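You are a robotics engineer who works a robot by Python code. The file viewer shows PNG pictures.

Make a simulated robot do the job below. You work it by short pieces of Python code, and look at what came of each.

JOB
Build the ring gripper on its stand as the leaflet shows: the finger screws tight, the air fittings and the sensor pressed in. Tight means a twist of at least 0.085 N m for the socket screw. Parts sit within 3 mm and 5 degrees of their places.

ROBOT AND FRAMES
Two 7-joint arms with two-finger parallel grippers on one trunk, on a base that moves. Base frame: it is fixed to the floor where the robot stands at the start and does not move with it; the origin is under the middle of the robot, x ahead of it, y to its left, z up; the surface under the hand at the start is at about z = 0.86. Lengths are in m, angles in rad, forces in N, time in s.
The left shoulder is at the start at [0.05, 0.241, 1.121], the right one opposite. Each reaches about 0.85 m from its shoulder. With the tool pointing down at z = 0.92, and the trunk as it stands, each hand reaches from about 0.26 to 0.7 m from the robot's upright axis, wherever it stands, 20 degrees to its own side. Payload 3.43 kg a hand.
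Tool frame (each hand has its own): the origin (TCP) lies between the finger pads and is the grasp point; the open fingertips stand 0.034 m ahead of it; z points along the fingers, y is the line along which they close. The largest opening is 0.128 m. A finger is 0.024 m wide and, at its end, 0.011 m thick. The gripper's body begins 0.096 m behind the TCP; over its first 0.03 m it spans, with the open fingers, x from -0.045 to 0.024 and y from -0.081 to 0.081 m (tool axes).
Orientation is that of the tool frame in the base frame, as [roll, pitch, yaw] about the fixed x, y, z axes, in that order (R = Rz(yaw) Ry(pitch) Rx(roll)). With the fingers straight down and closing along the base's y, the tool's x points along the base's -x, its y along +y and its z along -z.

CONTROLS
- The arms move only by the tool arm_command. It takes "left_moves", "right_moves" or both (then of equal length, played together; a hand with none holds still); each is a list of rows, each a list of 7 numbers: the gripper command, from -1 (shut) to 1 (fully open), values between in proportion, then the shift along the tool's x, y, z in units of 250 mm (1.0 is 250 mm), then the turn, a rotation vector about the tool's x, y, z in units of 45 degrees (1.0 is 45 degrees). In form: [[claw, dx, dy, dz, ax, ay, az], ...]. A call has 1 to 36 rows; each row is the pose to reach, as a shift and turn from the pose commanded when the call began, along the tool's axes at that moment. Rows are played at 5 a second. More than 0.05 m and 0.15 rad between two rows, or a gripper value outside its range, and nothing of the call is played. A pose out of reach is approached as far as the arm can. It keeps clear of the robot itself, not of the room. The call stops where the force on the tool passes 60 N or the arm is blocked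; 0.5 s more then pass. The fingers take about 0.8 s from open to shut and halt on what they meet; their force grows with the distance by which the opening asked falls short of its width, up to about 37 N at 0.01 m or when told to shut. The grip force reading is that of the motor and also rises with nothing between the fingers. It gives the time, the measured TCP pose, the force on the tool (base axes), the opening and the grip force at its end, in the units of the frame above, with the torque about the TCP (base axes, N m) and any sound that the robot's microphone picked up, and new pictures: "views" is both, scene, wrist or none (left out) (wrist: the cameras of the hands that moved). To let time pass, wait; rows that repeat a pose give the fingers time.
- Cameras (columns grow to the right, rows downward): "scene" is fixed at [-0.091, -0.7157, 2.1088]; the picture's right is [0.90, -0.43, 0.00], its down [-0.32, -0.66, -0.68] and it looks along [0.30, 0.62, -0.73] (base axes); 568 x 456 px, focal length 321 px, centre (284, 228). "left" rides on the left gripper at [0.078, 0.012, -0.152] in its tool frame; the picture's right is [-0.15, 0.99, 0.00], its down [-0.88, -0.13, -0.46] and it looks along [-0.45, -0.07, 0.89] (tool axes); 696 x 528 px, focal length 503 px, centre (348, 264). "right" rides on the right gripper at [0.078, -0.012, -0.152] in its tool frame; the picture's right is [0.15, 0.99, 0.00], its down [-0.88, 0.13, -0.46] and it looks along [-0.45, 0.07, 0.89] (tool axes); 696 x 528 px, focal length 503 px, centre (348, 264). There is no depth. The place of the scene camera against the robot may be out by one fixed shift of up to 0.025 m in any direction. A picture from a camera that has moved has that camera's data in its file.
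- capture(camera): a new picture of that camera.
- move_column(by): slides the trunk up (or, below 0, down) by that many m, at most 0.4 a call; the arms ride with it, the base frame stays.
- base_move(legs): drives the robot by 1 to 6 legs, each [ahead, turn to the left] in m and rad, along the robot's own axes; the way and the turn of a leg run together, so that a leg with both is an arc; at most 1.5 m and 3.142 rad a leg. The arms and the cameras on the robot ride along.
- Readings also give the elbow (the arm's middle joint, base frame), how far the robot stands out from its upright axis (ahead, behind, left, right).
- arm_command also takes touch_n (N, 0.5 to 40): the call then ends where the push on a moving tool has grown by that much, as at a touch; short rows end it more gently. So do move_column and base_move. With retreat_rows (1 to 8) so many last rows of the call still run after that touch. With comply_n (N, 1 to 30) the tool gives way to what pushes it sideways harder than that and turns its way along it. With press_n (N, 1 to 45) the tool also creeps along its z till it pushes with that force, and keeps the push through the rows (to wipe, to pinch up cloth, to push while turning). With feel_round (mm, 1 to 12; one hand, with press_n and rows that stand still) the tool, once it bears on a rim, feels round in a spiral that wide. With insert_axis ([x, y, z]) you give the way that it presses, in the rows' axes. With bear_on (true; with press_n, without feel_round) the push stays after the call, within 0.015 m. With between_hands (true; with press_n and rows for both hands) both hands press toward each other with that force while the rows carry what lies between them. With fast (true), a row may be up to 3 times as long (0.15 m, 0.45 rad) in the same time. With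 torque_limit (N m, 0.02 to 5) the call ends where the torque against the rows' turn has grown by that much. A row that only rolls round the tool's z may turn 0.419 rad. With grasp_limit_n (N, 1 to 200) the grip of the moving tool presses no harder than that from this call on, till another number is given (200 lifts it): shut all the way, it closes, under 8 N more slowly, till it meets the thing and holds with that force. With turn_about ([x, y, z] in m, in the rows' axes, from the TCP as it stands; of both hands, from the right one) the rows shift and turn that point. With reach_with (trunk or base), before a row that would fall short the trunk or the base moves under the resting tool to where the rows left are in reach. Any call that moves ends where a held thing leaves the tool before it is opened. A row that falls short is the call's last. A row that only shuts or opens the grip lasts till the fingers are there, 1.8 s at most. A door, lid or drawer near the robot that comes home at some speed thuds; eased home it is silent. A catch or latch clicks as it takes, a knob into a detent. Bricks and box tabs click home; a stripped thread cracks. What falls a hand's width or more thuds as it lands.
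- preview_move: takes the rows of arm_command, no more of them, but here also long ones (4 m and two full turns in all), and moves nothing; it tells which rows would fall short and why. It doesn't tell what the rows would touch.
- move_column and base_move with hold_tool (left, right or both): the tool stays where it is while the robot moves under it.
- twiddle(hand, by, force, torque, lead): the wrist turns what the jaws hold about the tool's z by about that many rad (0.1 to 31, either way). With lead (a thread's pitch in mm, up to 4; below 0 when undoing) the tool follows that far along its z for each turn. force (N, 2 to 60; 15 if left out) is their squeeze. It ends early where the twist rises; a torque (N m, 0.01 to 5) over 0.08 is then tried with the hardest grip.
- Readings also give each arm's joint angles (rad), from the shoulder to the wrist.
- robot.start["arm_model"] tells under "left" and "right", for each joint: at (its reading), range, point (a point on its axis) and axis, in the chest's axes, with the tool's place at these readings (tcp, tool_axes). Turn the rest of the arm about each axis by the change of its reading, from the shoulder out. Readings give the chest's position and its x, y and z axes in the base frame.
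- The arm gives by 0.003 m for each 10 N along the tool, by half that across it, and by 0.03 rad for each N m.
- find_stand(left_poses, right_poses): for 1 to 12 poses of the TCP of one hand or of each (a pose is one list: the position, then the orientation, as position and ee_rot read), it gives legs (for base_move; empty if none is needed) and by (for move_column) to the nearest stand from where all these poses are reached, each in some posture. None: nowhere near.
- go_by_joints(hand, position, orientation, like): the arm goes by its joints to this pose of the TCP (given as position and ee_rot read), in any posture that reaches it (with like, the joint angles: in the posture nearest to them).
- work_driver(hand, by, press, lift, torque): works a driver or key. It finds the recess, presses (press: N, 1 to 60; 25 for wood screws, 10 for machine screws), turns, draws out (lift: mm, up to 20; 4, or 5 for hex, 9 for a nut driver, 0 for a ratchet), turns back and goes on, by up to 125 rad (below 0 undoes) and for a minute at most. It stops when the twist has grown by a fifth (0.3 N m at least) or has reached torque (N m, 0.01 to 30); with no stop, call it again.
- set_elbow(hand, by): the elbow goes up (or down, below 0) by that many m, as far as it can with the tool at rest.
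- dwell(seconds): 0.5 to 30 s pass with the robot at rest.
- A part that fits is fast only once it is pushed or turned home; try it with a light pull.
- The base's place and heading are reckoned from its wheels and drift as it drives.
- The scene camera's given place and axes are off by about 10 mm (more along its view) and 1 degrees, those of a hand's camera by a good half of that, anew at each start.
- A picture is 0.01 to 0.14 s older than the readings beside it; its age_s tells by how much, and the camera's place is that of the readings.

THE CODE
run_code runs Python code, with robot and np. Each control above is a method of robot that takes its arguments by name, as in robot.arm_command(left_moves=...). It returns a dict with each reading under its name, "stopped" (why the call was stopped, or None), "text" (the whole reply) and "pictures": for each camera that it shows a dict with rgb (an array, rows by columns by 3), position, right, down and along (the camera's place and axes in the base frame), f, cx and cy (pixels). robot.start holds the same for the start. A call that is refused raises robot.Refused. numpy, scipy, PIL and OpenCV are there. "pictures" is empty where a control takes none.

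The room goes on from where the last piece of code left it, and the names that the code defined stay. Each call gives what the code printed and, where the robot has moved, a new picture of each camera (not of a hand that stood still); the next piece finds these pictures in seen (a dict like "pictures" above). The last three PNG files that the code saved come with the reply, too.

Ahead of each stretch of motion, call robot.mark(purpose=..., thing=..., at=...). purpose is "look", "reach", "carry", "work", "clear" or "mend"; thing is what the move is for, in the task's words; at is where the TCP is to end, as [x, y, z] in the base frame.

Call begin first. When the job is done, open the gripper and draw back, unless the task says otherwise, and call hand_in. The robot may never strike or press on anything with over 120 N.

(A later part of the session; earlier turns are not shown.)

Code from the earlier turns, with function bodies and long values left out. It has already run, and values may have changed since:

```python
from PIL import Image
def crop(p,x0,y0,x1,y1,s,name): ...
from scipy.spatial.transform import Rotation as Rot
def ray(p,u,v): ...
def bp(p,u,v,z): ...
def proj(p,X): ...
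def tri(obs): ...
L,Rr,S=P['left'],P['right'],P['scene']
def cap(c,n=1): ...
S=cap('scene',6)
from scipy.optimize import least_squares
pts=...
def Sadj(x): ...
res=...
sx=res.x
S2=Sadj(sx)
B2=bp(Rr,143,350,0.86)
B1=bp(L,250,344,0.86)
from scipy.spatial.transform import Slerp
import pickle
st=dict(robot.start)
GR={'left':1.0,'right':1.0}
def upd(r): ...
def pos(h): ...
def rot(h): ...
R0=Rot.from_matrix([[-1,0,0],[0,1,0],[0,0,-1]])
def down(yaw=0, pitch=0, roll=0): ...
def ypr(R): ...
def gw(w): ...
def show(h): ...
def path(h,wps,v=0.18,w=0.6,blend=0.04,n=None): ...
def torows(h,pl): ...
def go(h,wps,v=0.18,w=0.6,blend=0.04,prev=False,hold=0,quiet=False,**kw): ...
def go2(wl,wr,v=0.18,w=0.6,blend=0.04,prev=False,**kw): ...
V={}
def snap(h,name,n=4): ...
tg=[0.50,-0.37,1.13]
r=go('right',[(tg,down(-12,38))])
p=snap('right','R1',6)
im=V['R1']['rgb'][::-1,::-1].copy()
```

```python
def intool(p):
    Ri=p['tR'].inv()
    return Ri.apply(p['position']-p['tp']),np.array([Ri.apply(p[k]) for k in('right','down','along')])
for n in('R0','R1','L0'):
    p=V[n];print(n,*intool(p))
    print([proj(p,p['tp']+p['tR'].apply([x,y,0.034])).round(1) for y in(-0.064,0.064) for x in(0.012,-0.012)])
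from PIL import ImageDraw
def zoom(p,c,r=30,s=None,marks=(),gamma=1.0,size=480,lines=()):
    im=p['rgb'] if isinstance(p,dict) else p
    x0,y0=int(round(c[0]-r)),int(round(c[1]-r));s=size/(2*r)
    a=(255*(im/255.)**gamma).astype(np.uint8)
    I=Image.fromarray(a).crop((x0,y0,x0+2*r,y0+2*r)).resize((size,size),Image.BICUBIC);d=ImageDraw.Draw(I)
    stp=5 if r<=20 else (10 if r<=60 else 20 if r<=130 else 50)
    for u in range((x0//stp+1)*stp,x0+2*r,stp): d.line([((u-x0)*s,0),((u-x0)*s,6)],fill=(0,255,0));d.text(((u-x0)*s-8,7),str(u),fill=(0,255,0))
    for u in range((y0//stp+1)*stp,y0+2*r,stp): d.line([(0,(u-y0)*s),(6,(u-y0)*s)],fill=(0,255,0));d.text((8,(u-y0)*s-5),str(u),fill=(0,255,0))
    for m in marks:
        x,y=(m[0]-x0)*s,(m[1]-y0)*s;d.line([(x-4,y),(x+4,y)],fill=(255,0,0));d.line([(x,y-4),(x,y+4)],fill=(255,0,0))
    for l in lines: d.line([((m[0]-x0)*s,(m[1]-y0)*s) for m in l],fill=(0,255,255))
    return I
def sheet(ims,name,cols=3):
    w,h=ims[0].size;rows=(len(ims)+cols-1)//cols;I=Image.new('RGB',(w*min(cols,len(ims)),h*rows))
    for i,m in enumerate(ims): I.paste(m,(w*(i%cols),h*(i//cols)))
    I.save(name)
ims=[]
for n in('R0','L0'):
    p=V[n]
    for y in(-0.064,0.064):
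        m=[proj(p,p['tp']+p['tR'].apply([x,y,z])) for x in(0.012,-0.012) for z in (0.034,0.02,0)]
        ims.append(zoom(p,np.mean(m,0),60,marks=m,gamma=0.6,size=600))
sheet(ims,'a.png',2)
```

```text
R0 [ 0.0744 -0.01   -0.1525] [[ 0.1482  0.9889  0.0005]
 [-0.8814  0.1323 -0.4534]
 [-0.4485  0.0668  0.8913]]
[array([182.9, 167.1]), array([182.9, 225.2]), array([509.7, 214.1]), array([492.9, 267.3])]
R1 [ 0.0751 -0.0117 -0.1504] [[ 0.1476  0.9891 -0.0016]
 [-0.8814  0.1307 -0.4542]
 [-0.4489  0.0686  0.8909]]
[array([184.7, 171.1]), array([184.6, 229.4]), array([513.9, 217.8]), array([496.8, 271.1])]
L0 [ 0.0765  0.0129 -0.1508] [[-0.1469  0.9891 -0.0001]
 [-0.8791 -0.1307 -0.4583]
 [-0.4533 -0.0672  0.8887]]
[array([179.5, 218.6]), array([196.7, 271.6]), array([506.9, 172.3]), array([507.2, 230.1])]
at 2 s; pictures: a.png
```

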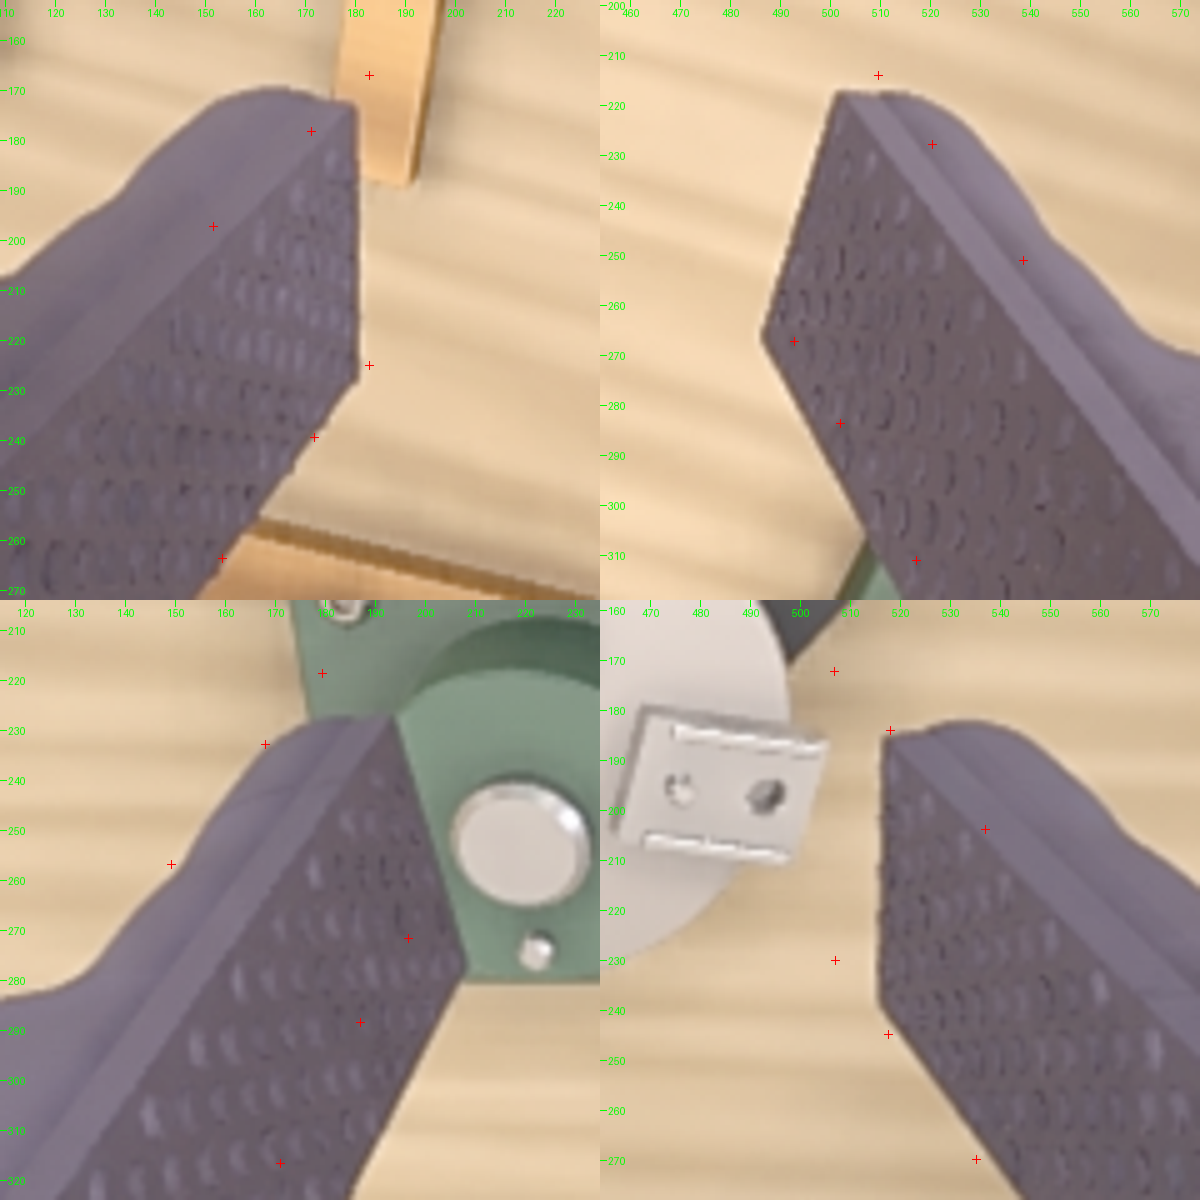

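```python
c=bp(V['R0'],322.5,220,0.87);hh=bp(V['R0'],300,229,0.87);print(c,hh,np.degrees(np.arctan2(*(hh-c)[1::-1])))
tg=[0.375,-0.400,0.975]
go('right',[(tg,down(-45),gw(0.10))],prev=True)
robot.mark(purpose='reach',thing='blue adapter plate',at=[0.375,-0.400,0.897])
r=go('right',[(tg,down(-45),gw(0.10))])
p=snap('right','R2');print(*intool(p),st['chest position'],st['robot x, y, heading'],pos('left'))
```

```text
[ 0.3763 -0.4011  0.87  ] [ 0.3885 -0.4209  0.87  ] -58.45944346457408
10 every row is in reach
right t 4.7 p [ 0.3756 -0.3993  0.9753] ypr [-45.18   0.06   0.15] F [-0.1, 0.4, -1.6] T [0.0, -0.01, 0.02] w 0.1001 gf 0.1 q [-0.176, 2.206, 0.079, 1.962, 2.124, -1.236, 1.169] stop None
[ 0.0778 -0.0097 -0.1521] [[ 0.1443  0.9895  0.0008]
 [-0.88    0.1288 -0.4571]
 [-0.4524  0.0653  0.8894]] [-0.0004, -0.0005, 1.1196] [-0.0009, -0.0053, -0.002] [ 0.372  -0.0128  1.1651]
at 5 s; pictures: scene, right
```

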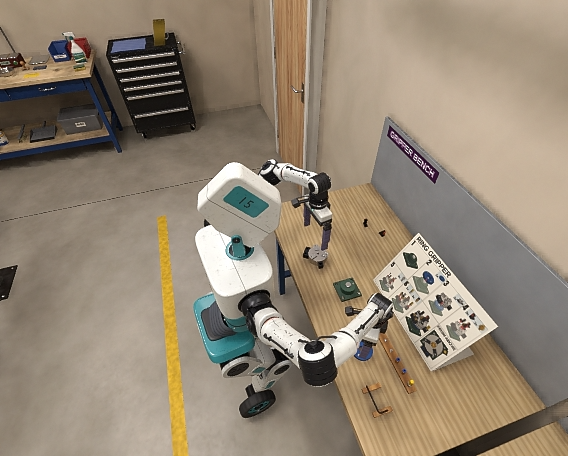

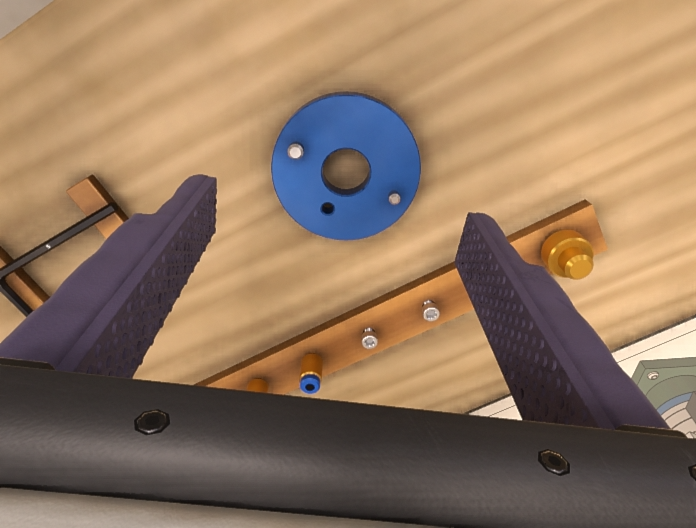

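```python
from scipy.ndimage import map_coordinates,gaussian_filter
def samp(im,uv):
    return np.stack([map_coordinates(im[...,k],[uv[...,1]-.5,uv[...,0]-.5],order=1,mode='nearest') for k in range(3)],-1)
def edges(p,uv,nrm,rng=3,sign=0):
    im=p['rgb'].astype(float);t=np.arange(-rng,rng+.01,0.1)
    q=uv[:,None,:]+t[None,:,None]*nrm[:,None,:]
    d=samp(im,q+0.6*nrm[:,None,:])-samp(im,q-0.6*nrm[:,None,:])
    g=np.linalg.norm(d,axis=-1) if sign==0 else np.maximum(sign*d.sum(-1),0)
    g=gaussian_filter(g,(0,3));i=g.argmax(1)
    return uv+t[i][:,None]*nrm,g.max(1)
def circ(c,r,a=None):
    a=np.radians(np.arange(0,361,5) if a is None else a);return np.asarray(c)+r*np.stack([np.cos(a),np.sin(a),0*a],1)
def fitc(p,uv,z,r,rng=3,ang=None,sign=0,fixr=False):
    c=bp(p,uv[0],uv[1],z)
    for it,rg in enumerate((rng,max(1.5,rng/2),1.2)):
        q=proj(p,circ(c,r,ang));n=proj(p,circ(c,r*1.01,ang))-q;n/=np.linalg.norm(n,axis=1)[:,None]
        e,g=edges(p,q,n,rg,sign);X=np.array([bp(p,u,v,z) for u,v in e]);w=np.minimum(g/np.median(g),1)
        s=least_squares(lambda x:w*(np.linalg.norm(X[:,:2]-x[:2],axis=1)-(r if fixr else x[2]))*1e3,[c[0],c[1],r],loss='cauchy',f_scale=0.15,x_scale=1e-3)
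        c=np.array([s.x[0],s.x[1],z]);r=s.x[2]
    return dict(c=c,r=r,uv=proj(p,c),res=np.median(abs(s.fun)),line=proj(p,circ(c,r)))
ims=[]
for n,L_ in [('R0',[(322.5,220,50),(300,312,50),(380,336,20),(195,295,35)]),('R2',[(346,168,80),(400,328,45),(572,258,30),(310,378,25),(210,200,35),(466,238,35)])]:
    for u,v,r in L_: ims.append(zoom(V[n],(u,v),r,size=450))
sheet(ims[:4],'a.png',2);sheet(ims[4:],'b.png',3)
```

```text
at 5 s; pictures: a.png, b.png
```

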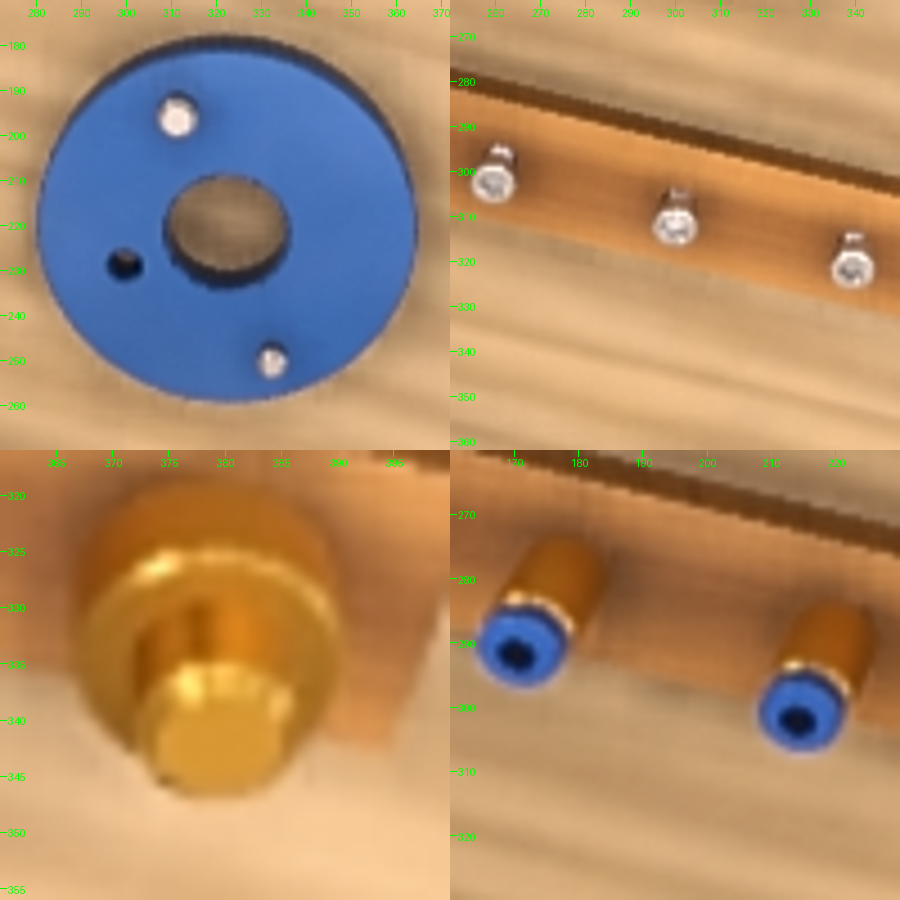

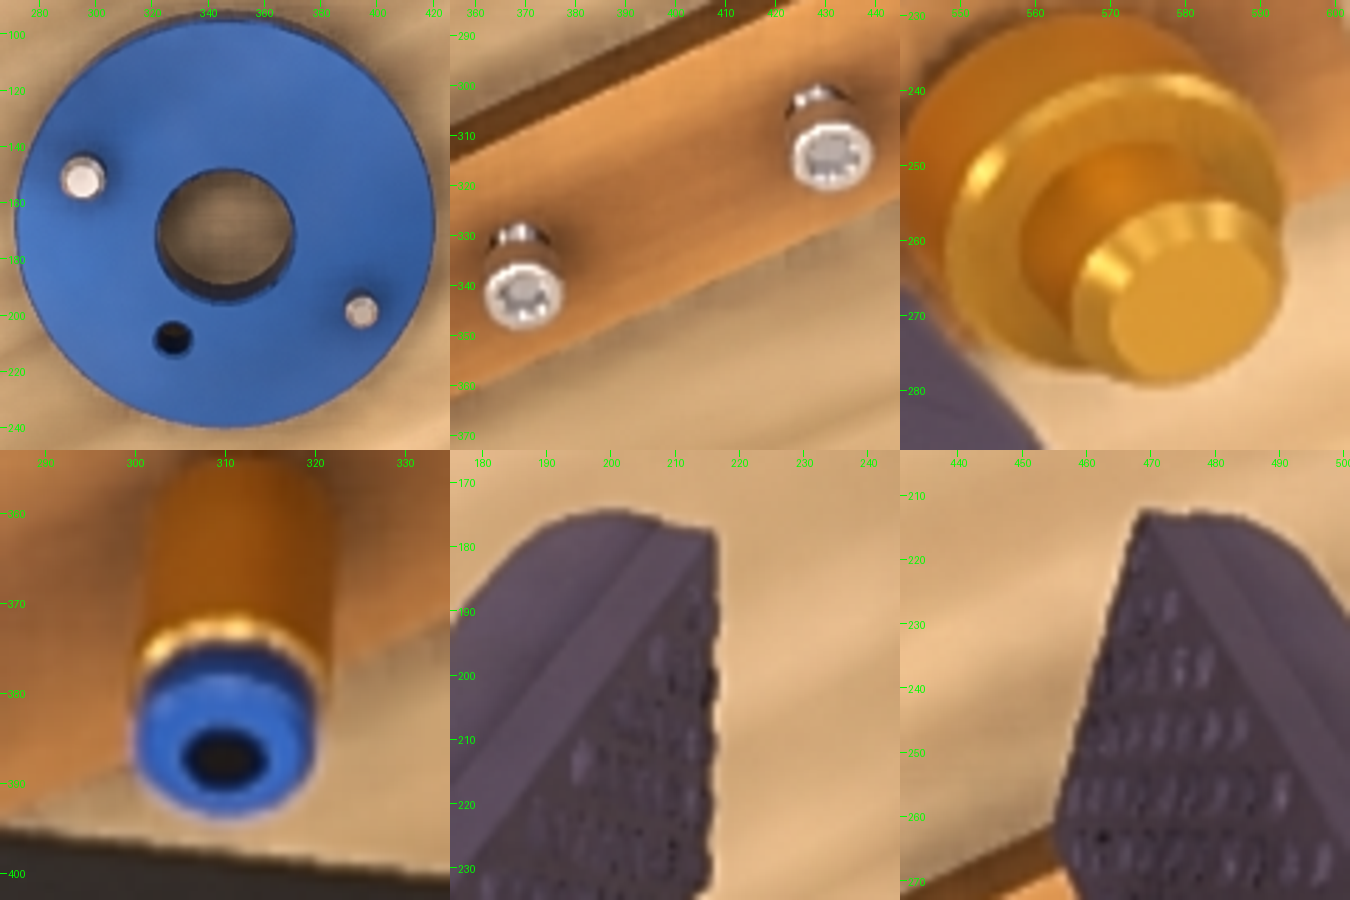

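```python
def orth(M): U,_,Vt=np.linalg.svd(M);return U@Vt
HE0={'right':(np.array([0.078,-0.012,-0.152]),orth(np.mean([intool(V[n])[1] for n in('R0','R1','R2')],0))),'left':(np.array([0.078,0.012,-0.152]),orth(intool(V['L0'])[1]))}
HE=dict(HE0);DV={}
def mkcam(h,tp,tR,he=None,rgb=None):
    c,M=he or HE[h];A=tR.apply(M)
    return dict(position=tp+tR.apply(c),right=A[0],down=A[1],along=A[2],f=502.9,cx=348.,cy=264.,rgb=rgb,tp=tp,tR=tR)
def C(n,corr=True):
    p=V[n];d=DV.get(n,np.zeros(6)) if corr else np.zeros(6)
    return mkcam(p['h'],p['tp']+d[:3],Rot.from_rotvec(d[3:])*p['tR'],rgb=p['rgb'])
OBS={}
def ob(name,**kw): OBS.setdefault(name,{}).update(kw)
ob('pbig',R0=(311.2,196.3),R2=(295.3,152.0));ob('psm',R0=(332.4,250.4),R2=(394.5,199.0));ob('phole',R0=(299.7,228.7),R2=(327.7,208.5));ob('pc',R0=(322.5,221.3),R2=(346.3,172.3))
ob('s2',R0=(300.1,312.2),R2=(369.7,342.0));ob('s1',R0=(339.4,321.8),R2=(431.2,314.2));ob('brass',R0=(379.4,342.3),R2=(580.3,269.0));ob('a1',R0=(214.1,302.0),R2=(309.9,387.4))
FO={'right':[(0.128,[(180.6,172.8),(180.8,228.3),(501.2,217.2),(486,266.3)]),(0.1001,[(216.3,177.4),(215.5,232.3),(468.3,212.3),(455,263)])],
    'left':[(0.1279,[(193.7,227.2),(208.4,277.3),(516.5,185.5),(515.6,238.5)])]}
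PT={}
def BA(verbose=True):
    global HE
    names=[k for k in OBS if len(OBS[k])>1];views=sorted({v for k in names for v in OBS[k]})
    X0=[tri([(C(v),*uv[:2]) for v,uv in OBS[k].items()])[0] for k in names]
    def unpack(x):
        he={h:(HE0[h][0]+x[6*i:6*i+3],Rot.from_rotvec(x[6*i+3:6*i+6]).apply(HE0[h][1])) for i,h in enumerate(('right','left'))}
        return he,x[12:16],x[16:16+6*len(views)].reshape(-1,6),x[16+6*len(views):].reshape(-1,3)
    def f(x,rep=False):
        he,fg,dv,X=unpack(x);out=[x[0:3]/0.004,x[3:6]/0.01,x[6:9]/0.004,x[9:12]/0.01,fg/[0.002,0.001,0.0004,0.0005],(dv/([0.0005]*3+[0.0018]*3)).ravel()]
        cams={v:mkcam(V[v]['h'],V[v]['tp']+d[:3],Rot.from_rotvec(d[3:])*V[v]['tR'],he[V[v]['h']]) for v,d in zip(views,dv)}
        for k,Xk in zip(names,X):
            e=[(proj(cams[v],Xk)-uv[:2]) for v,uv in OBS[k].items()];out+=[a/(uv[2] if len(uv)>2 else 0.4) for a,uv in zip(e,OBS[k].values())]
            if rep and (verbose is True or k in verbose or np.abs(e).max()>1): print(k,Xk,np.abs(e).max().round(2),len(e))
        for h in FO:
            c=mkcam(h,np.zeros(3),Rot.identity(),he[h])
            for w,uv in FO[h]:
                e=proj(c,[[sx_*(0.011+fg[0])+fg[2],sy*(w/2+fg[3]),0.034+fg[1]] for sy in(-1,1) for sx_ in(1,-1)])-uv;out.append(e.ravel()/0.8)
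                if rep and verbose is True: print(h,w,e.ravel().round(1))
        return np.concatenate(out)
    s=least_squares(f,np.concatenate([np.zeros(16+6*len(views)),np.ravel(X0)]),x_scale=1e-3,loss='soft_l1',f_scale=2.5)
    he,fg,dv,X=unpack(s.x);HE=he
    sd=np.sqrt(np.diag(np.linalg.inv(s.jac.T@s.jac)))
    DV.update(zip(views,dv));PT.update(zip(names,X))
    f(s.x,True);print('cost',s.cost,'\nR',s.x[:6],sd[:6],'\nL',s.x[6:12],sd[6:12],'\nfg',fg)
    if verbose is True:
        for v,d in zip(views,dv):print(v,d)
BA()
ims=[zoom(V['L0'],(40,280),35),zoom(V['L0'],(190,395),55),zoom(V['R1'],(600,70),70),zoom(V['R2'],(660,380),35),zoom(V['R1'],(458,25),50),zoom(V['R2'],(100,200),35),zoom(V['R0'],(190,130),25),zoom(V['R0'],(500,350),25),zoom(V['L0'],(225,235),60)]
sheet(ims,'a.png')
```

```text
pbig [ 0.3531 -0.4134  0.8682] 0.11 2
psm [ 0.407  -0.3871  0.8644] 0.07 2
phole [ 0.39   -0.4212  0.8609] 0.02 2
pc [ 0.38   -0.4002  0.8592] 0.01 2
s2 [ 0.406  -0.4086  0.9826] 0.21 2
s1 [ 0.3948 -0.3793  1.0061] 0.44 2
brass [ 0.4988 -0.3254  0.8792] 0.45 2
a1 [ 0.4685 -0.4955  0.8872] 0.33 2
right 0.128 [-0.3  0.2  0.  -0.9  0.5 -0.3  0.6  0.9]
right 0.1001 [ 0.3  0.5 -0.2 -0.4 -0.5 -0.  -0.7 -0. ]
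left 0.1279 [-0.2  0.2  0.3 -0.1 -0.2 -0.6  0.1  0.5]
cost 10.283714197177959 
R [-0.0017  0.0051 -0.003   0.0047  0.004   0.0063] [0.001  0.0008 0.0015 0.0033 0.0036 0.0023] 
L [ 0.0028 -0.0027  0.0004  0.004   0.0025 -0.0071] [0.0017 0.0019 0.0016 0.008  0.0087 0.0041] 
fg [ 0.0005  0.0002 -0.0001 -0.0001]
R0 [-0.0003  0.0003 -0.0001  0.001  -0.0012  0.0007]
R2 [ 0.0003 -0.0003  0.0001 -0.0002  0.0023 -0.0003]
at 5 s; pictures: a.png
```

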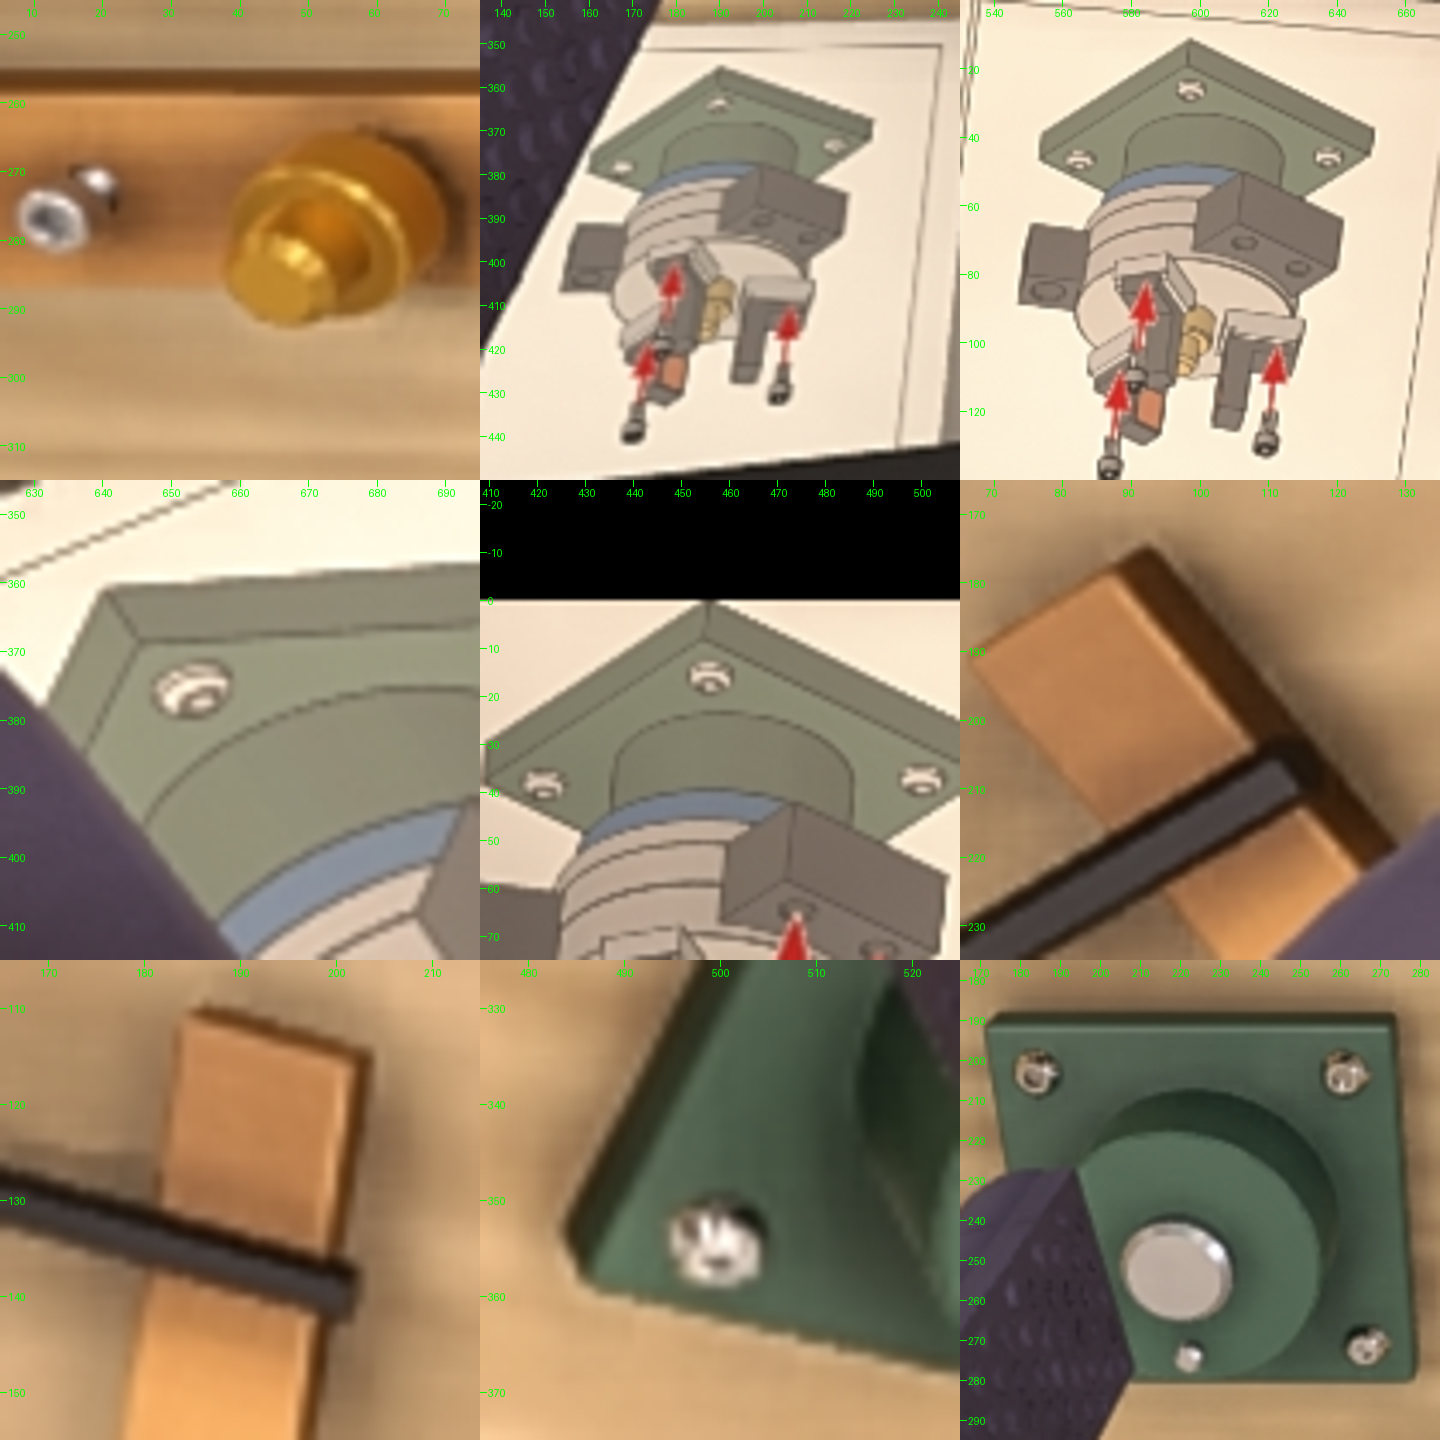

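```python
OBS['s1']=dict(R0=(339.4,321.8),L0=(12.9,277.2));OBS['s2']=dict(R0=(300.1,312.2),R2=(431.2,314.2));OBS['s3']=dict(R0=(259.8,302.7),R2=(369.7,342.0))
ob('brass',L0=(45.3,286.8))
ob('l5a',L0=(190.1,363.5),R1=(597.1,26.2));ob('l5b',L0=(167.6,378.2),R1=(564.8,46.5));ob('l5c',L0=(216.3,373.3),R1=(637.5,46.0));ob('l5d',L0=(203.5,429.7),R1=(619.2,129.0));ob('l5e',L0=(170.0,438.6),R1=(573.8,136.0))
ob('l6a',R2=(653.2,375.6),R1=(455.8,16.0));ob('l6b',R2=(645.3,368.5),R1=(455.6,7.3))
ob('rest1a',R2=(89.0,178.3),R0=(201.8,115.9));ob('rest1b',R2=(66.6,190.7),R0=(183.8,111.8));ob('rest1low',R2=(92.8,174.5,0.7),R0=(204,114.3,0.7))
BA()
for n,uv in(('R0',(322,220)),('R2',(346,170))):
    for z in(0.855,0.86,0.865,0.87):
        q=fitc(C(n),uv,z,0.0385,4,ang=np.arange(-100,60,4));print(n,z,q['c'],q['r'],q['res'])
```

```text
pbig [ 0.3525 -0.4113  0.8746] 0.01 2
psm [ 0.4047 -0.3851  0.8736] 0.1 2
phole [ 0.3888 -0.4187  0.8681] 0.03 2
pc [ 0.3787 -0.3982  0.867 ] 0.12 2
s2 [ 0.4781 -0.4088  0.8754] 0.07 2
s1 [ 0.484  -0.3674  0.8757] 0.05 2
brass [ 0.4899 -0.3255  0.8949] 0.23 3
a1 [ 0.4666 -0.4924  0.893 ] 0.18 2
s3 [ 0.4721 -0.4503  0.8757] 0.03 2
l5a [ 0.6091 -0.2196  0.882 ] 0.23 2
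l5b [ 0.6143 -0.2417  0.8962] 0.11 2
l5c [ 0.6178 -0.1904  0.8925] 0.0 2
l5d [ 0.6464 -0.1991  0.9438] 0.03 2
l5e [ 0.6463 -0.2314  0.951 ] 0.22 2
l6a [ 0.5997 -0.32    0.8809] 0.35 2
l6b [ 0.5962 -0.321   0.8762] 0.32 2
rest1a [ 0.2972 -0.5138  0.8628] 0.17 2
rest1b [ 0.2947 -0.5281  0.865 ] 0.48 2
rest1low [ 0.2967 -0.5131  0.8582] 0.28 2
right 0.128 [-0.1  0.3  0.1 -0.7  0.3 -0.4  0.3  0.6]
right 0.1001 [ 0.5  0.6 -0.2 -0.3 -0.2 -0.  -0.6 -0.2]
left 0.1279 [-0.3  0.2  0.2  0.1 -0.  -0.6 -0.   0.3]
cost 10.68793266318173 
R [-0.0004  0.0024 -0.0043 -0.0069 -0.0002  0.0027] [0.0009 0.0009 0.0012 0.004  0.0035 0.002 ] 
L [ 0.0041 -0.005  -0.0009 -0.0058 -0.0011 -0.0105] [0.001  0.0014 0.0013 0.0058 0.0045 0.0034] 
fg [ 0.0006 -0.0002 -0.0001  0.0003]
L0 [ 0.      0.0001 -0.0001  0.0006 -0.0001 -0.0001]
R0 [ 0.0002 -0.0001  0.0001 -0.0003 -0.0009 -0.0003]
R1 [-0.0002  0.0001 -0.0001 -0.      0.0008  0.0004]
R2 [ 0.     -0.0001  0.0001  0.0002  0.     -0.0002]
R0 0.855 [ 0.384 -0.398  0.855] 0.04130090562104966 0.08589637884459092
R0 0.86 [ 0.3819 -0.398   0.86  ] 0.0408778668225538 0.08679833895229125
R0 0.865 [ 0.3799 -0.3981  0.865 ] 0.040369350735637376 0.0931283800986206
R0 0.87 [ 0.3778 -0.3982  0.87  ] 0.039914247913091075 0.08992015822728225
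R2 0.855 [ 0.3746 -0.3971  0.855 ] 0.04459974402107511 0.1730358136535849
R2 0.86 [ 0.3804 -0.3995  0.86  ] 0.041509058214967635 0.046620553576173146
R2 0.865 [ 0.3791 -0.3986  0.865 ] 0.04078731919743208 0.0476726151211351
R2 0.87 [ 0.3778 -0.3977  0.87  ] 0.04005006438192735 0.05073317717876197
at 5 s; pictures: none, as the robot has not moved
```

```python
def grip(h,g,n=1,**kw):
    r=upd(robot.arm_command(**{h+'_moves':[[g,0,0,0,0,0,0]]*n},**kw));GR[h]=g;show(h);return r
go('right',[([0.378,-0.398,0.8965],down(-45))],v=0.1)
snap('right','R3')
r=grip('right',-1);print(r['text'])
snap('right','R4');
```

```text
right t 6.4 p [ 0.3791 -0.3957  0.8956] ypr [-44.67  -0.    -0.09] F [0.1, -0.7, -0.3] T [0.0, 0.04, 0.03] w 0.1001 gf 0.0 q [-0.384, 2.187, 0.063, 2.0, 1.995, -1.025, 1.232] stop None
right t 7.5 p [ 0.3792 -0.3955  0.8954] ypr [-44.67  -0.    -0.09] F [0.4, 0.5, -0.2] T [0.02, 0.01, -0.02] w 0.0003 gf 26.8 q [-0.384, 2.187, 0.063, 2.002, 1.995, -1.025, 1.232] stop None
time_s: 7.5
left_position: [0.3721, -0.0128, 1.1651]
left_ee_rot: [-3.141, -0.002, -3.141]
left_ft_force: [0.1, -0.2, 0.9]
left_mean force: [-0.28, -0.05, 0.05]
left_ft_torque: [0.03, -0.01, 0.01]
left_gripper_width: 0.1279
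left_gripper_force: 0.1
left_joint angles: [2.091, 0.113, -1.302, 1.377, 2.053, -1.955, 1.429]
left_elbow: [0.3164, 0.2591, 1.2796]
right_position: [0.3792, -0.3955, 0.8954]
right_ee_rot: [-3.14, 0.0, 2.362]
right_ft_force: [0.4, 0.5, -0.2]
right_mean force: [-0.16, 0.05, 0.01]
right_ft_torque: [0.02, 0.01, -0.02]
right_gripper_width: 0.0003
right_gripper_force: 26.8
right_joint angles: [-0.384, 2.187, 0.063, 2.002, 1.995, -1.025, 1.232]
right_elbow: [0.1351, -0.4909, 1.2801]
right joints allow a turn about the tool's z of: [2.094, -4.363]
trunk travel left (down, up): [-0.292, 0.109]
robot x, y, heading: [-0.0009, -0.0053, -0.002]
stands out: [0.441, 0.28, 0.322, 0.566]
chest position: [-0.0003, -0.0005, 1.1199]
chest axes: [[1.0, 0.0, 0.0], [0.0, 1.0, 0.0], [0.0, 0.0, 1.0]]
at 8 s; pictures: scene, right
```

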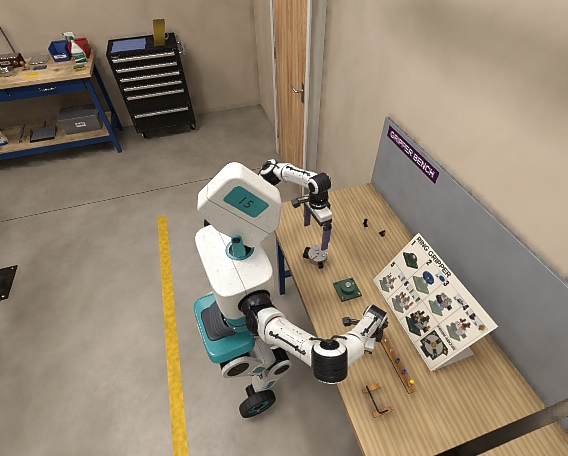

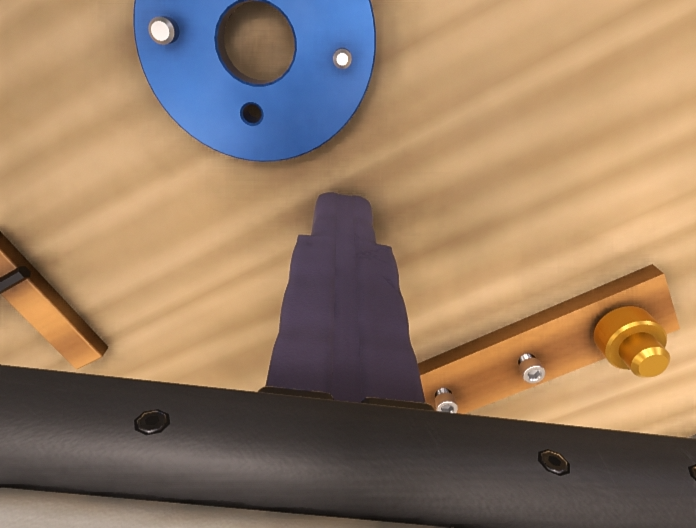

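```python
Image.fromarray(V['R3']['rgb']).resize((1392,1056),Image.BICUBIC).save('a.png')
for n in('R3','R4'):print(*intool(V[n]),V[n]['tp'])
c=C('R3')
ims=[zoom(c,proj(c,PT[k]),r,marks=[proj(c,PT[k])]) for k,r in(('pbig',20),('psm',20),('phole',20),('s1',20),('s2',20),('brass',30))]
sheet(ims,'b.png')
```

```text
[ 0.0779 -0.0113 -0.1532] [[ 0.1461  0.9893 -0.0007]
 [-0.8811  0.1299 -0.4549]
 [-0.45    0.067   0.8906]] [ 0.3791 -0.3957  0.8956]
[ 0.078  -0.0114 -0.1532] [[ 0.1459  0.9893 -0.0014]
 [-0.881   0.1294 -0.4551]
 [-0.45    0.0675  0.8905]] [ 0.3792 -0.3955  0.8954]
at 8 s; pictures: a.png, b.png
```

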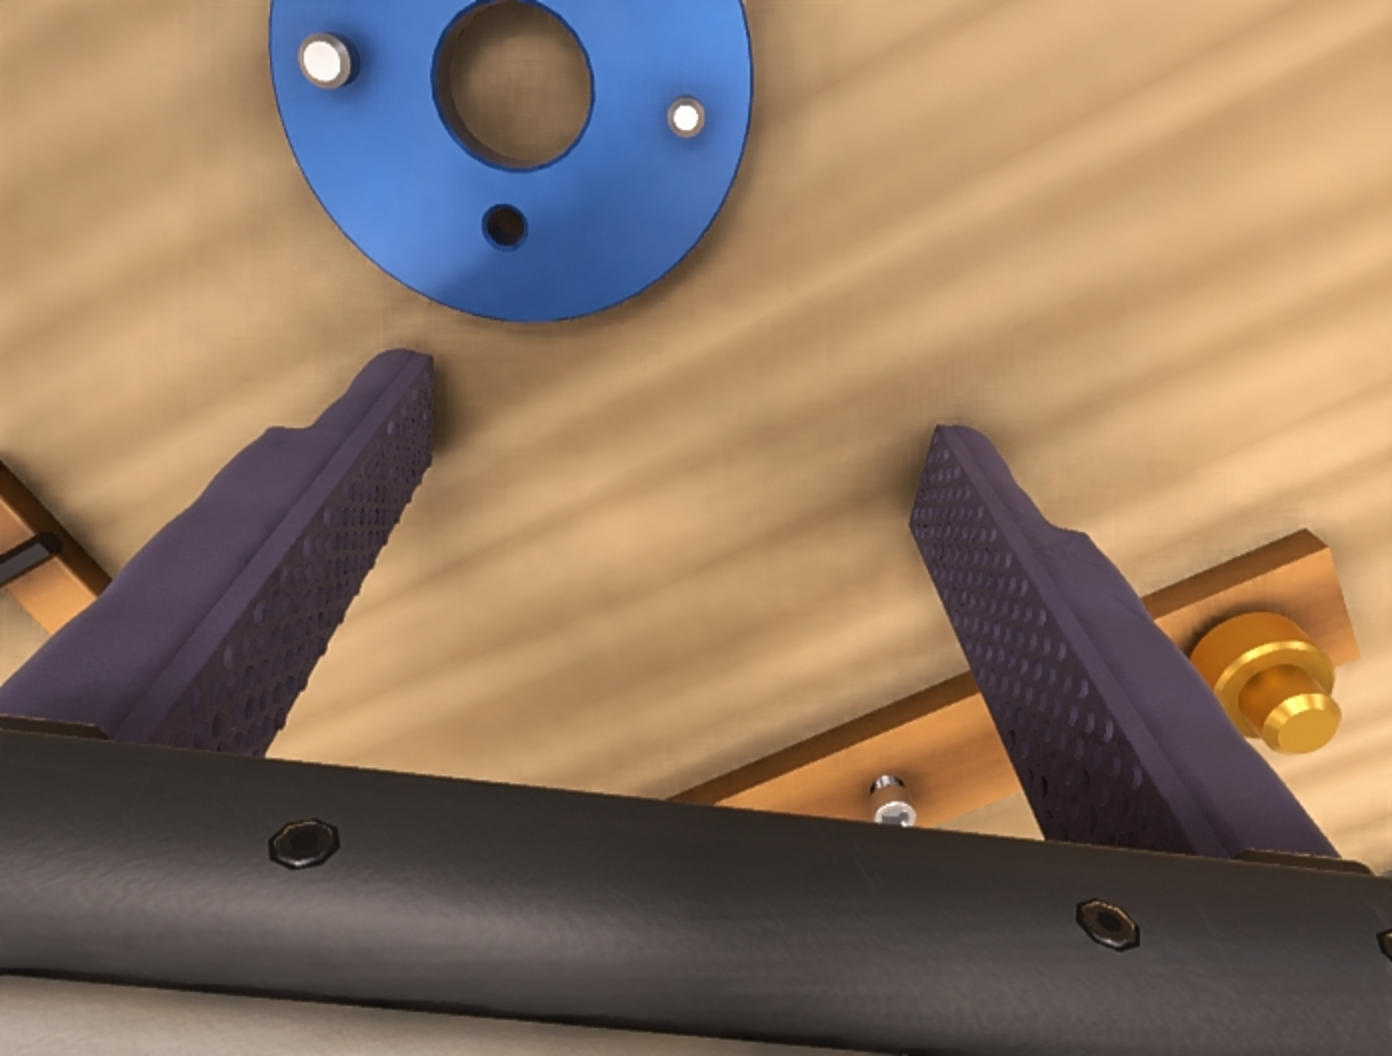

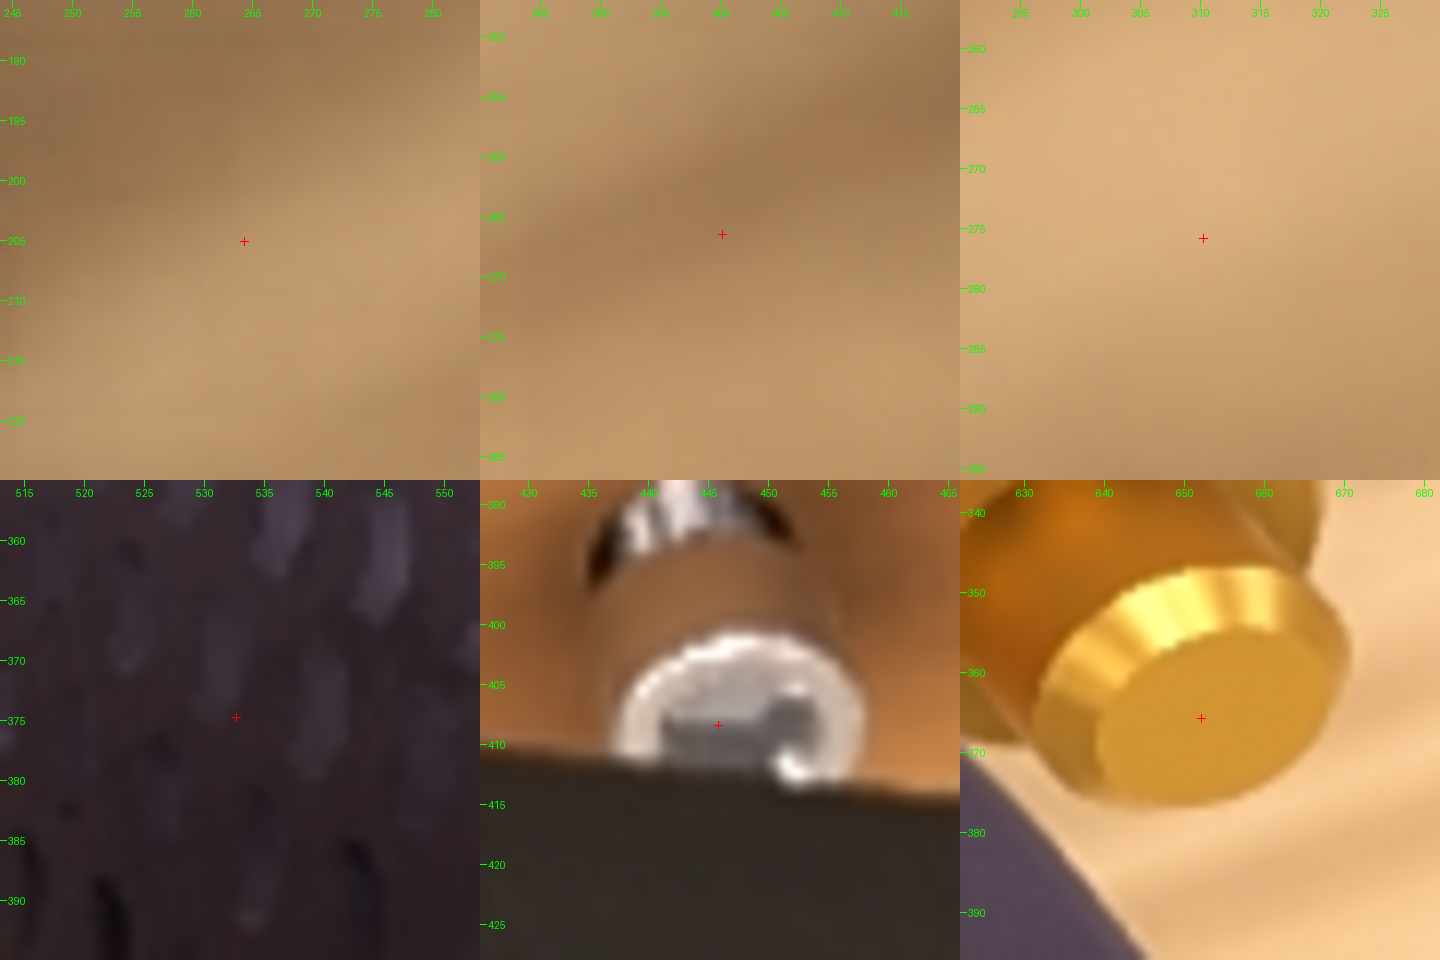

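```python
ob('s2',R4=(447.2,408.8));ob('brass',R4=(654.5,365.6))
c=C('R4')
q=fitc(c,(255,38),0.87,0.04,6,ang=np.arange(-140,40,4));print(q['c'],q['r'],q['res'])
q2=fitc(c,(256,42),0.87,0.0135,4);print(q2['c'],q2['r'],q2['res'])
q3=fitc(c,(252,113),0.87,0.0038,3);print(q3['c'],q3['r'],q3['res'])
def ang(v): return np.degrees(np.arctan2(v[1],v[0]))
print(ang(q3['c']-q['c']),np.linalg.norm(q3['c']-q['c']))
ims=[zoom(c,proj(c,PT[k]),r,marks=[proj(c,PT[k])]) for k,r in(('s1',20),('s2',20),('brass',30))]+[zoom(c,(255,60),130,lines=[q['line'],q2['line'],q3['line']]),zoom(c,(343,220),50,gamma=0.6),zoom(c,(650,290),45)]
sheet(ims,'b.png')
```

```text
[ 0.3084 -0.3779  0.87  ] 0.0395601281557601 0.05595708766024706
[ 0.3087 -0.378   0.87  ] 0.013541228763126457 0.02922064935990433
[ 0.325  -0.3941  0.87  ] 0.004095741644555232 0.03430889071349367
-44.32473148099715 0.023245322689539733
at 8 s; pictures: b.png
```

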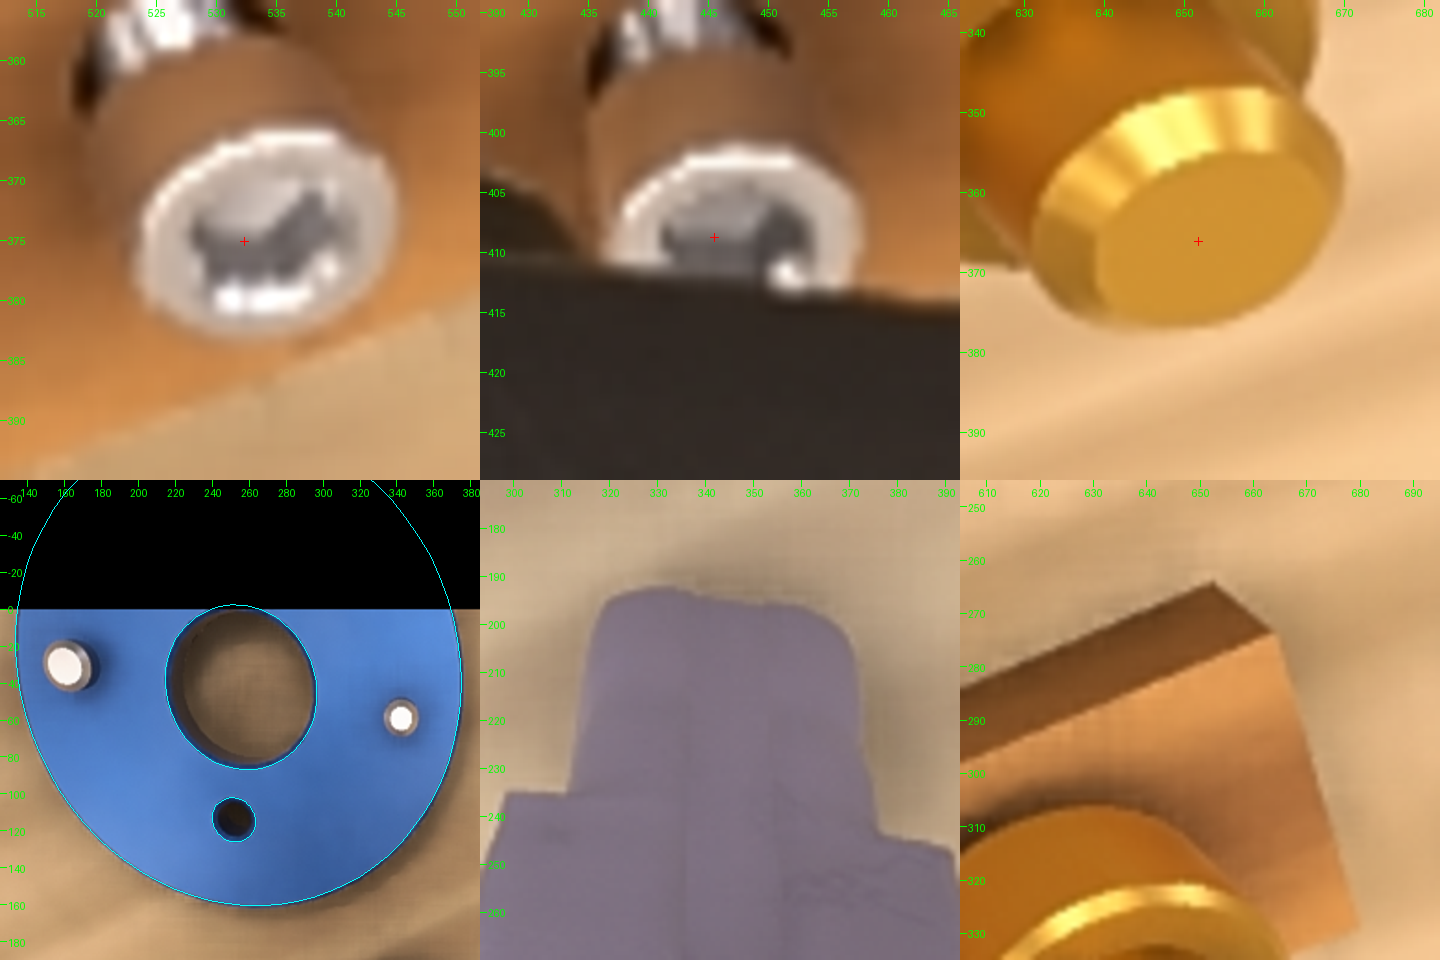

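```python
ob('s2',R4=(447.1,409.3));ob('brass',R4=(653.8,365.7));ob('s1',R4=(534.2,374.6))
tg=[0.3085,-0.378,0.896]
robot.mark(purpose='mend',thing='blue adapter plate',at=tg)
p0=pos('right')
GR['right']=gw(0.10)
wp=[(p0+[0,0,0.034],down(-45)),([0.3085,-0.378,0.930],None),(tg,None)]
go('right',wp,v=0.08,blend=0.018,prev=True)
go('right',wp,v=0.08,blend=0.018)
snap('right','R5');
```

```text
11 every row is in reach
right t 10.2 p [ 0.3072 -0.3784  0.8983] ypr [-45.13   0.06   0.09] F [-0.4, -0.7, -0.1] T [0.01, 0.01, 0.01] w 0.0997 gf 0.0 q [-0.059, 2.154, -0.199, 2.278, 1.899, -1.016, 1.36] stop None
at 10 s; pictures: scene, right
```

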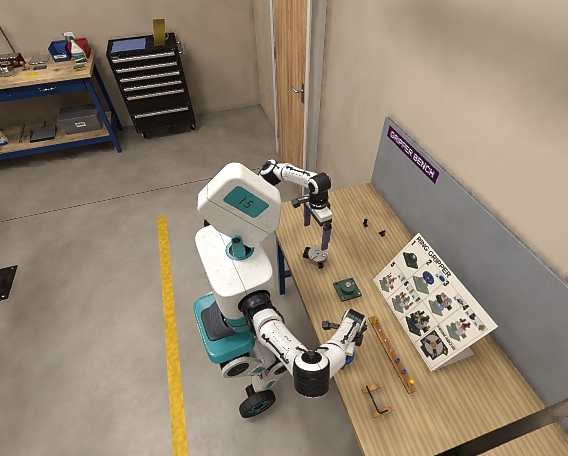

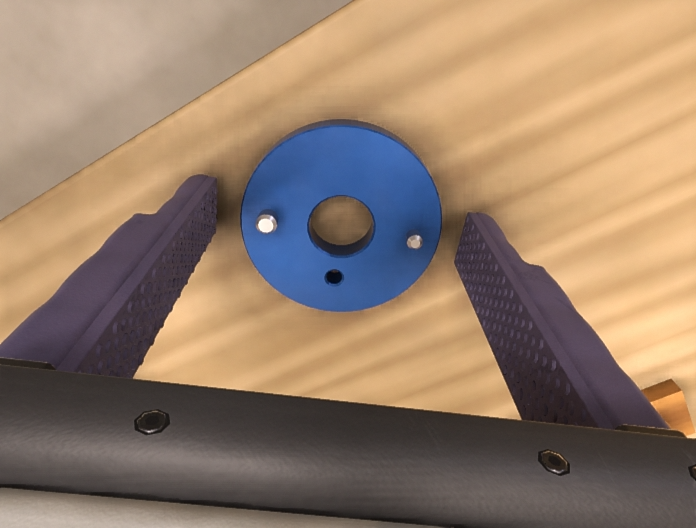

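```python
c=C('R5')
for z in(0.868,0.87,0.872):
    q=fitc(c,(341,224),z,0.04,5,ang=np.arange(-140,50,4));print(q['c'],q['r'],q['res'],c['tR'].inv().apply(q['c']-c['tp']))
AM=robot.start['arm_model']
def FK(h,q,full=False):
    m=AM[h];Rm=np.eye(3);t=np.zeros(3);pts=[]
    for a,p,d in zip(m['axis'],m['point'],np.array(q)-m['at']):
        a=np.array(a);p=np.array(p);Rj=Rot.from_rotvec(a/np.linalg.norm(a)*d).as_matrix()
        pts.append(Rm@p+t);t=Rm@(p-Rj@p)+t;Rm=Rm@Rj
    o=(Rm@m['tcp']+t,Rot.from_matrix(Rm@np.array(m['tool_axes']).T))
    return o+(np.array(pts),) if full else o
qs={'R0':[0.339, 2.133, 0.236, 1.923, 2.318, -1.88, 0.443],'R1':[-0.089, 2.297, 0.328, 1.936, 1.827, -1.002, 0.857],'R2':[-0.176, 2.206, 0.079, 1.962, 2.124, -1.236, 1.169],'R3':[-0.384, 2.187, 0.063, 2.0, 1.995, -1.025, 1.232],'R5':[-0.059, 2.154, -0.199, 2.278, 1.899, -1.016, 1.36]}
tgs={'R1':('R0',[0.5,-0.37,1.13]),'R2':('R1',[0.375,-0.4,0.975]),'R3':('R2',[0.378,-0.398,0.8965]),'R5':('R4',[0.3085,-0.378,0.896])}
cm=V['R0']['tp'].copy()
for n,q in qs.items():
    if n in tgs: cm=cm+np.array(tgs[n][1])-V[tgs[n][0]]['tp']
    p,R=FK('right',q);p=p+[-0.0003,-0.0005,1.1197];v=V[n]
    A=np.array([v[k] for k in('right','down','along')]);Rc=Rot.from_matrix(A.T@HE0['right'][1]);pc=v['position']-Rc.apply(HE0['right'][0])
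    print(n,'read-cmd',(v['tp']-cm)*1e3,'FK-cmd',((p-cm)*1e3).round(1),'cam-cmd',((pc-cm)*1e3).round(1),ypr(v['tR']).round(2),ypr(R).round(2),ypr(Rc).round(2))
```

```text
[ 0.3079 -0.3786  0.868 ] 0.04033449326800016 0.04379822064233388 [-0.0006  0.0003  0.0303]
[ 0.3073 -0.3781  0.87  ] 0.039903051416295285 0.043004807774014116 [0.0002 0.0002 0.0283]
[ 0.3066 -0.3775  0.872 ] 0.039469887507193185 0.04584355428693748 [0.0011 0.0001 0.0263]
R0 read-cmd [0. 0. 0.] FK-cmd [ 0.6  0.1 -0.6] cam-cmd [3.4 2.  0.3] [-0.03  0.11  0.09] [ 0.03  0.07 -0.02] [0.05 0.03 0.04]
R1 read-cmd [-0.3 -1.2 -0.5] FK-cmd [ 0.5 -1.8 -2.4] cam-cmd [ 2.9 -1.3 -0.2] [-11.78  37.87  -0.26] [-11.58  37.76  -0.31] [-11.72  37.81  -0.22]
R2 read-cmd [ 0.3 -0.5 -0.2] FK-cmd [-0.  -0.9 -0.9] cam-cmd [2.2 0.5 0.1] [-45.18   0.06   0.15] [-45.21   0.1    0.11] [-45.32   0.2    0.11]
R3 read-cmd [ 1.4  1.8 -1.1] FK-cmd [ 0.3  0.8 -2.3] cam-cmd [2.  2.2 0.1] [-44.67  -0.    -0.09] [-44.73  -0.02  -0.03] [-44.7   -0.    -0.06]
R5 read-cmd [0.2 1.6 1. ] FK-cmd [-0.1  1.4 -0. ] cam-cmd [2.  2.6 1.3] [-45.13   0.06   0.09] [-45.23  -0.03   0.04] [-45.31   0.06   0.01]
at 10 s; pictures: none, as the robot has not moved
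```

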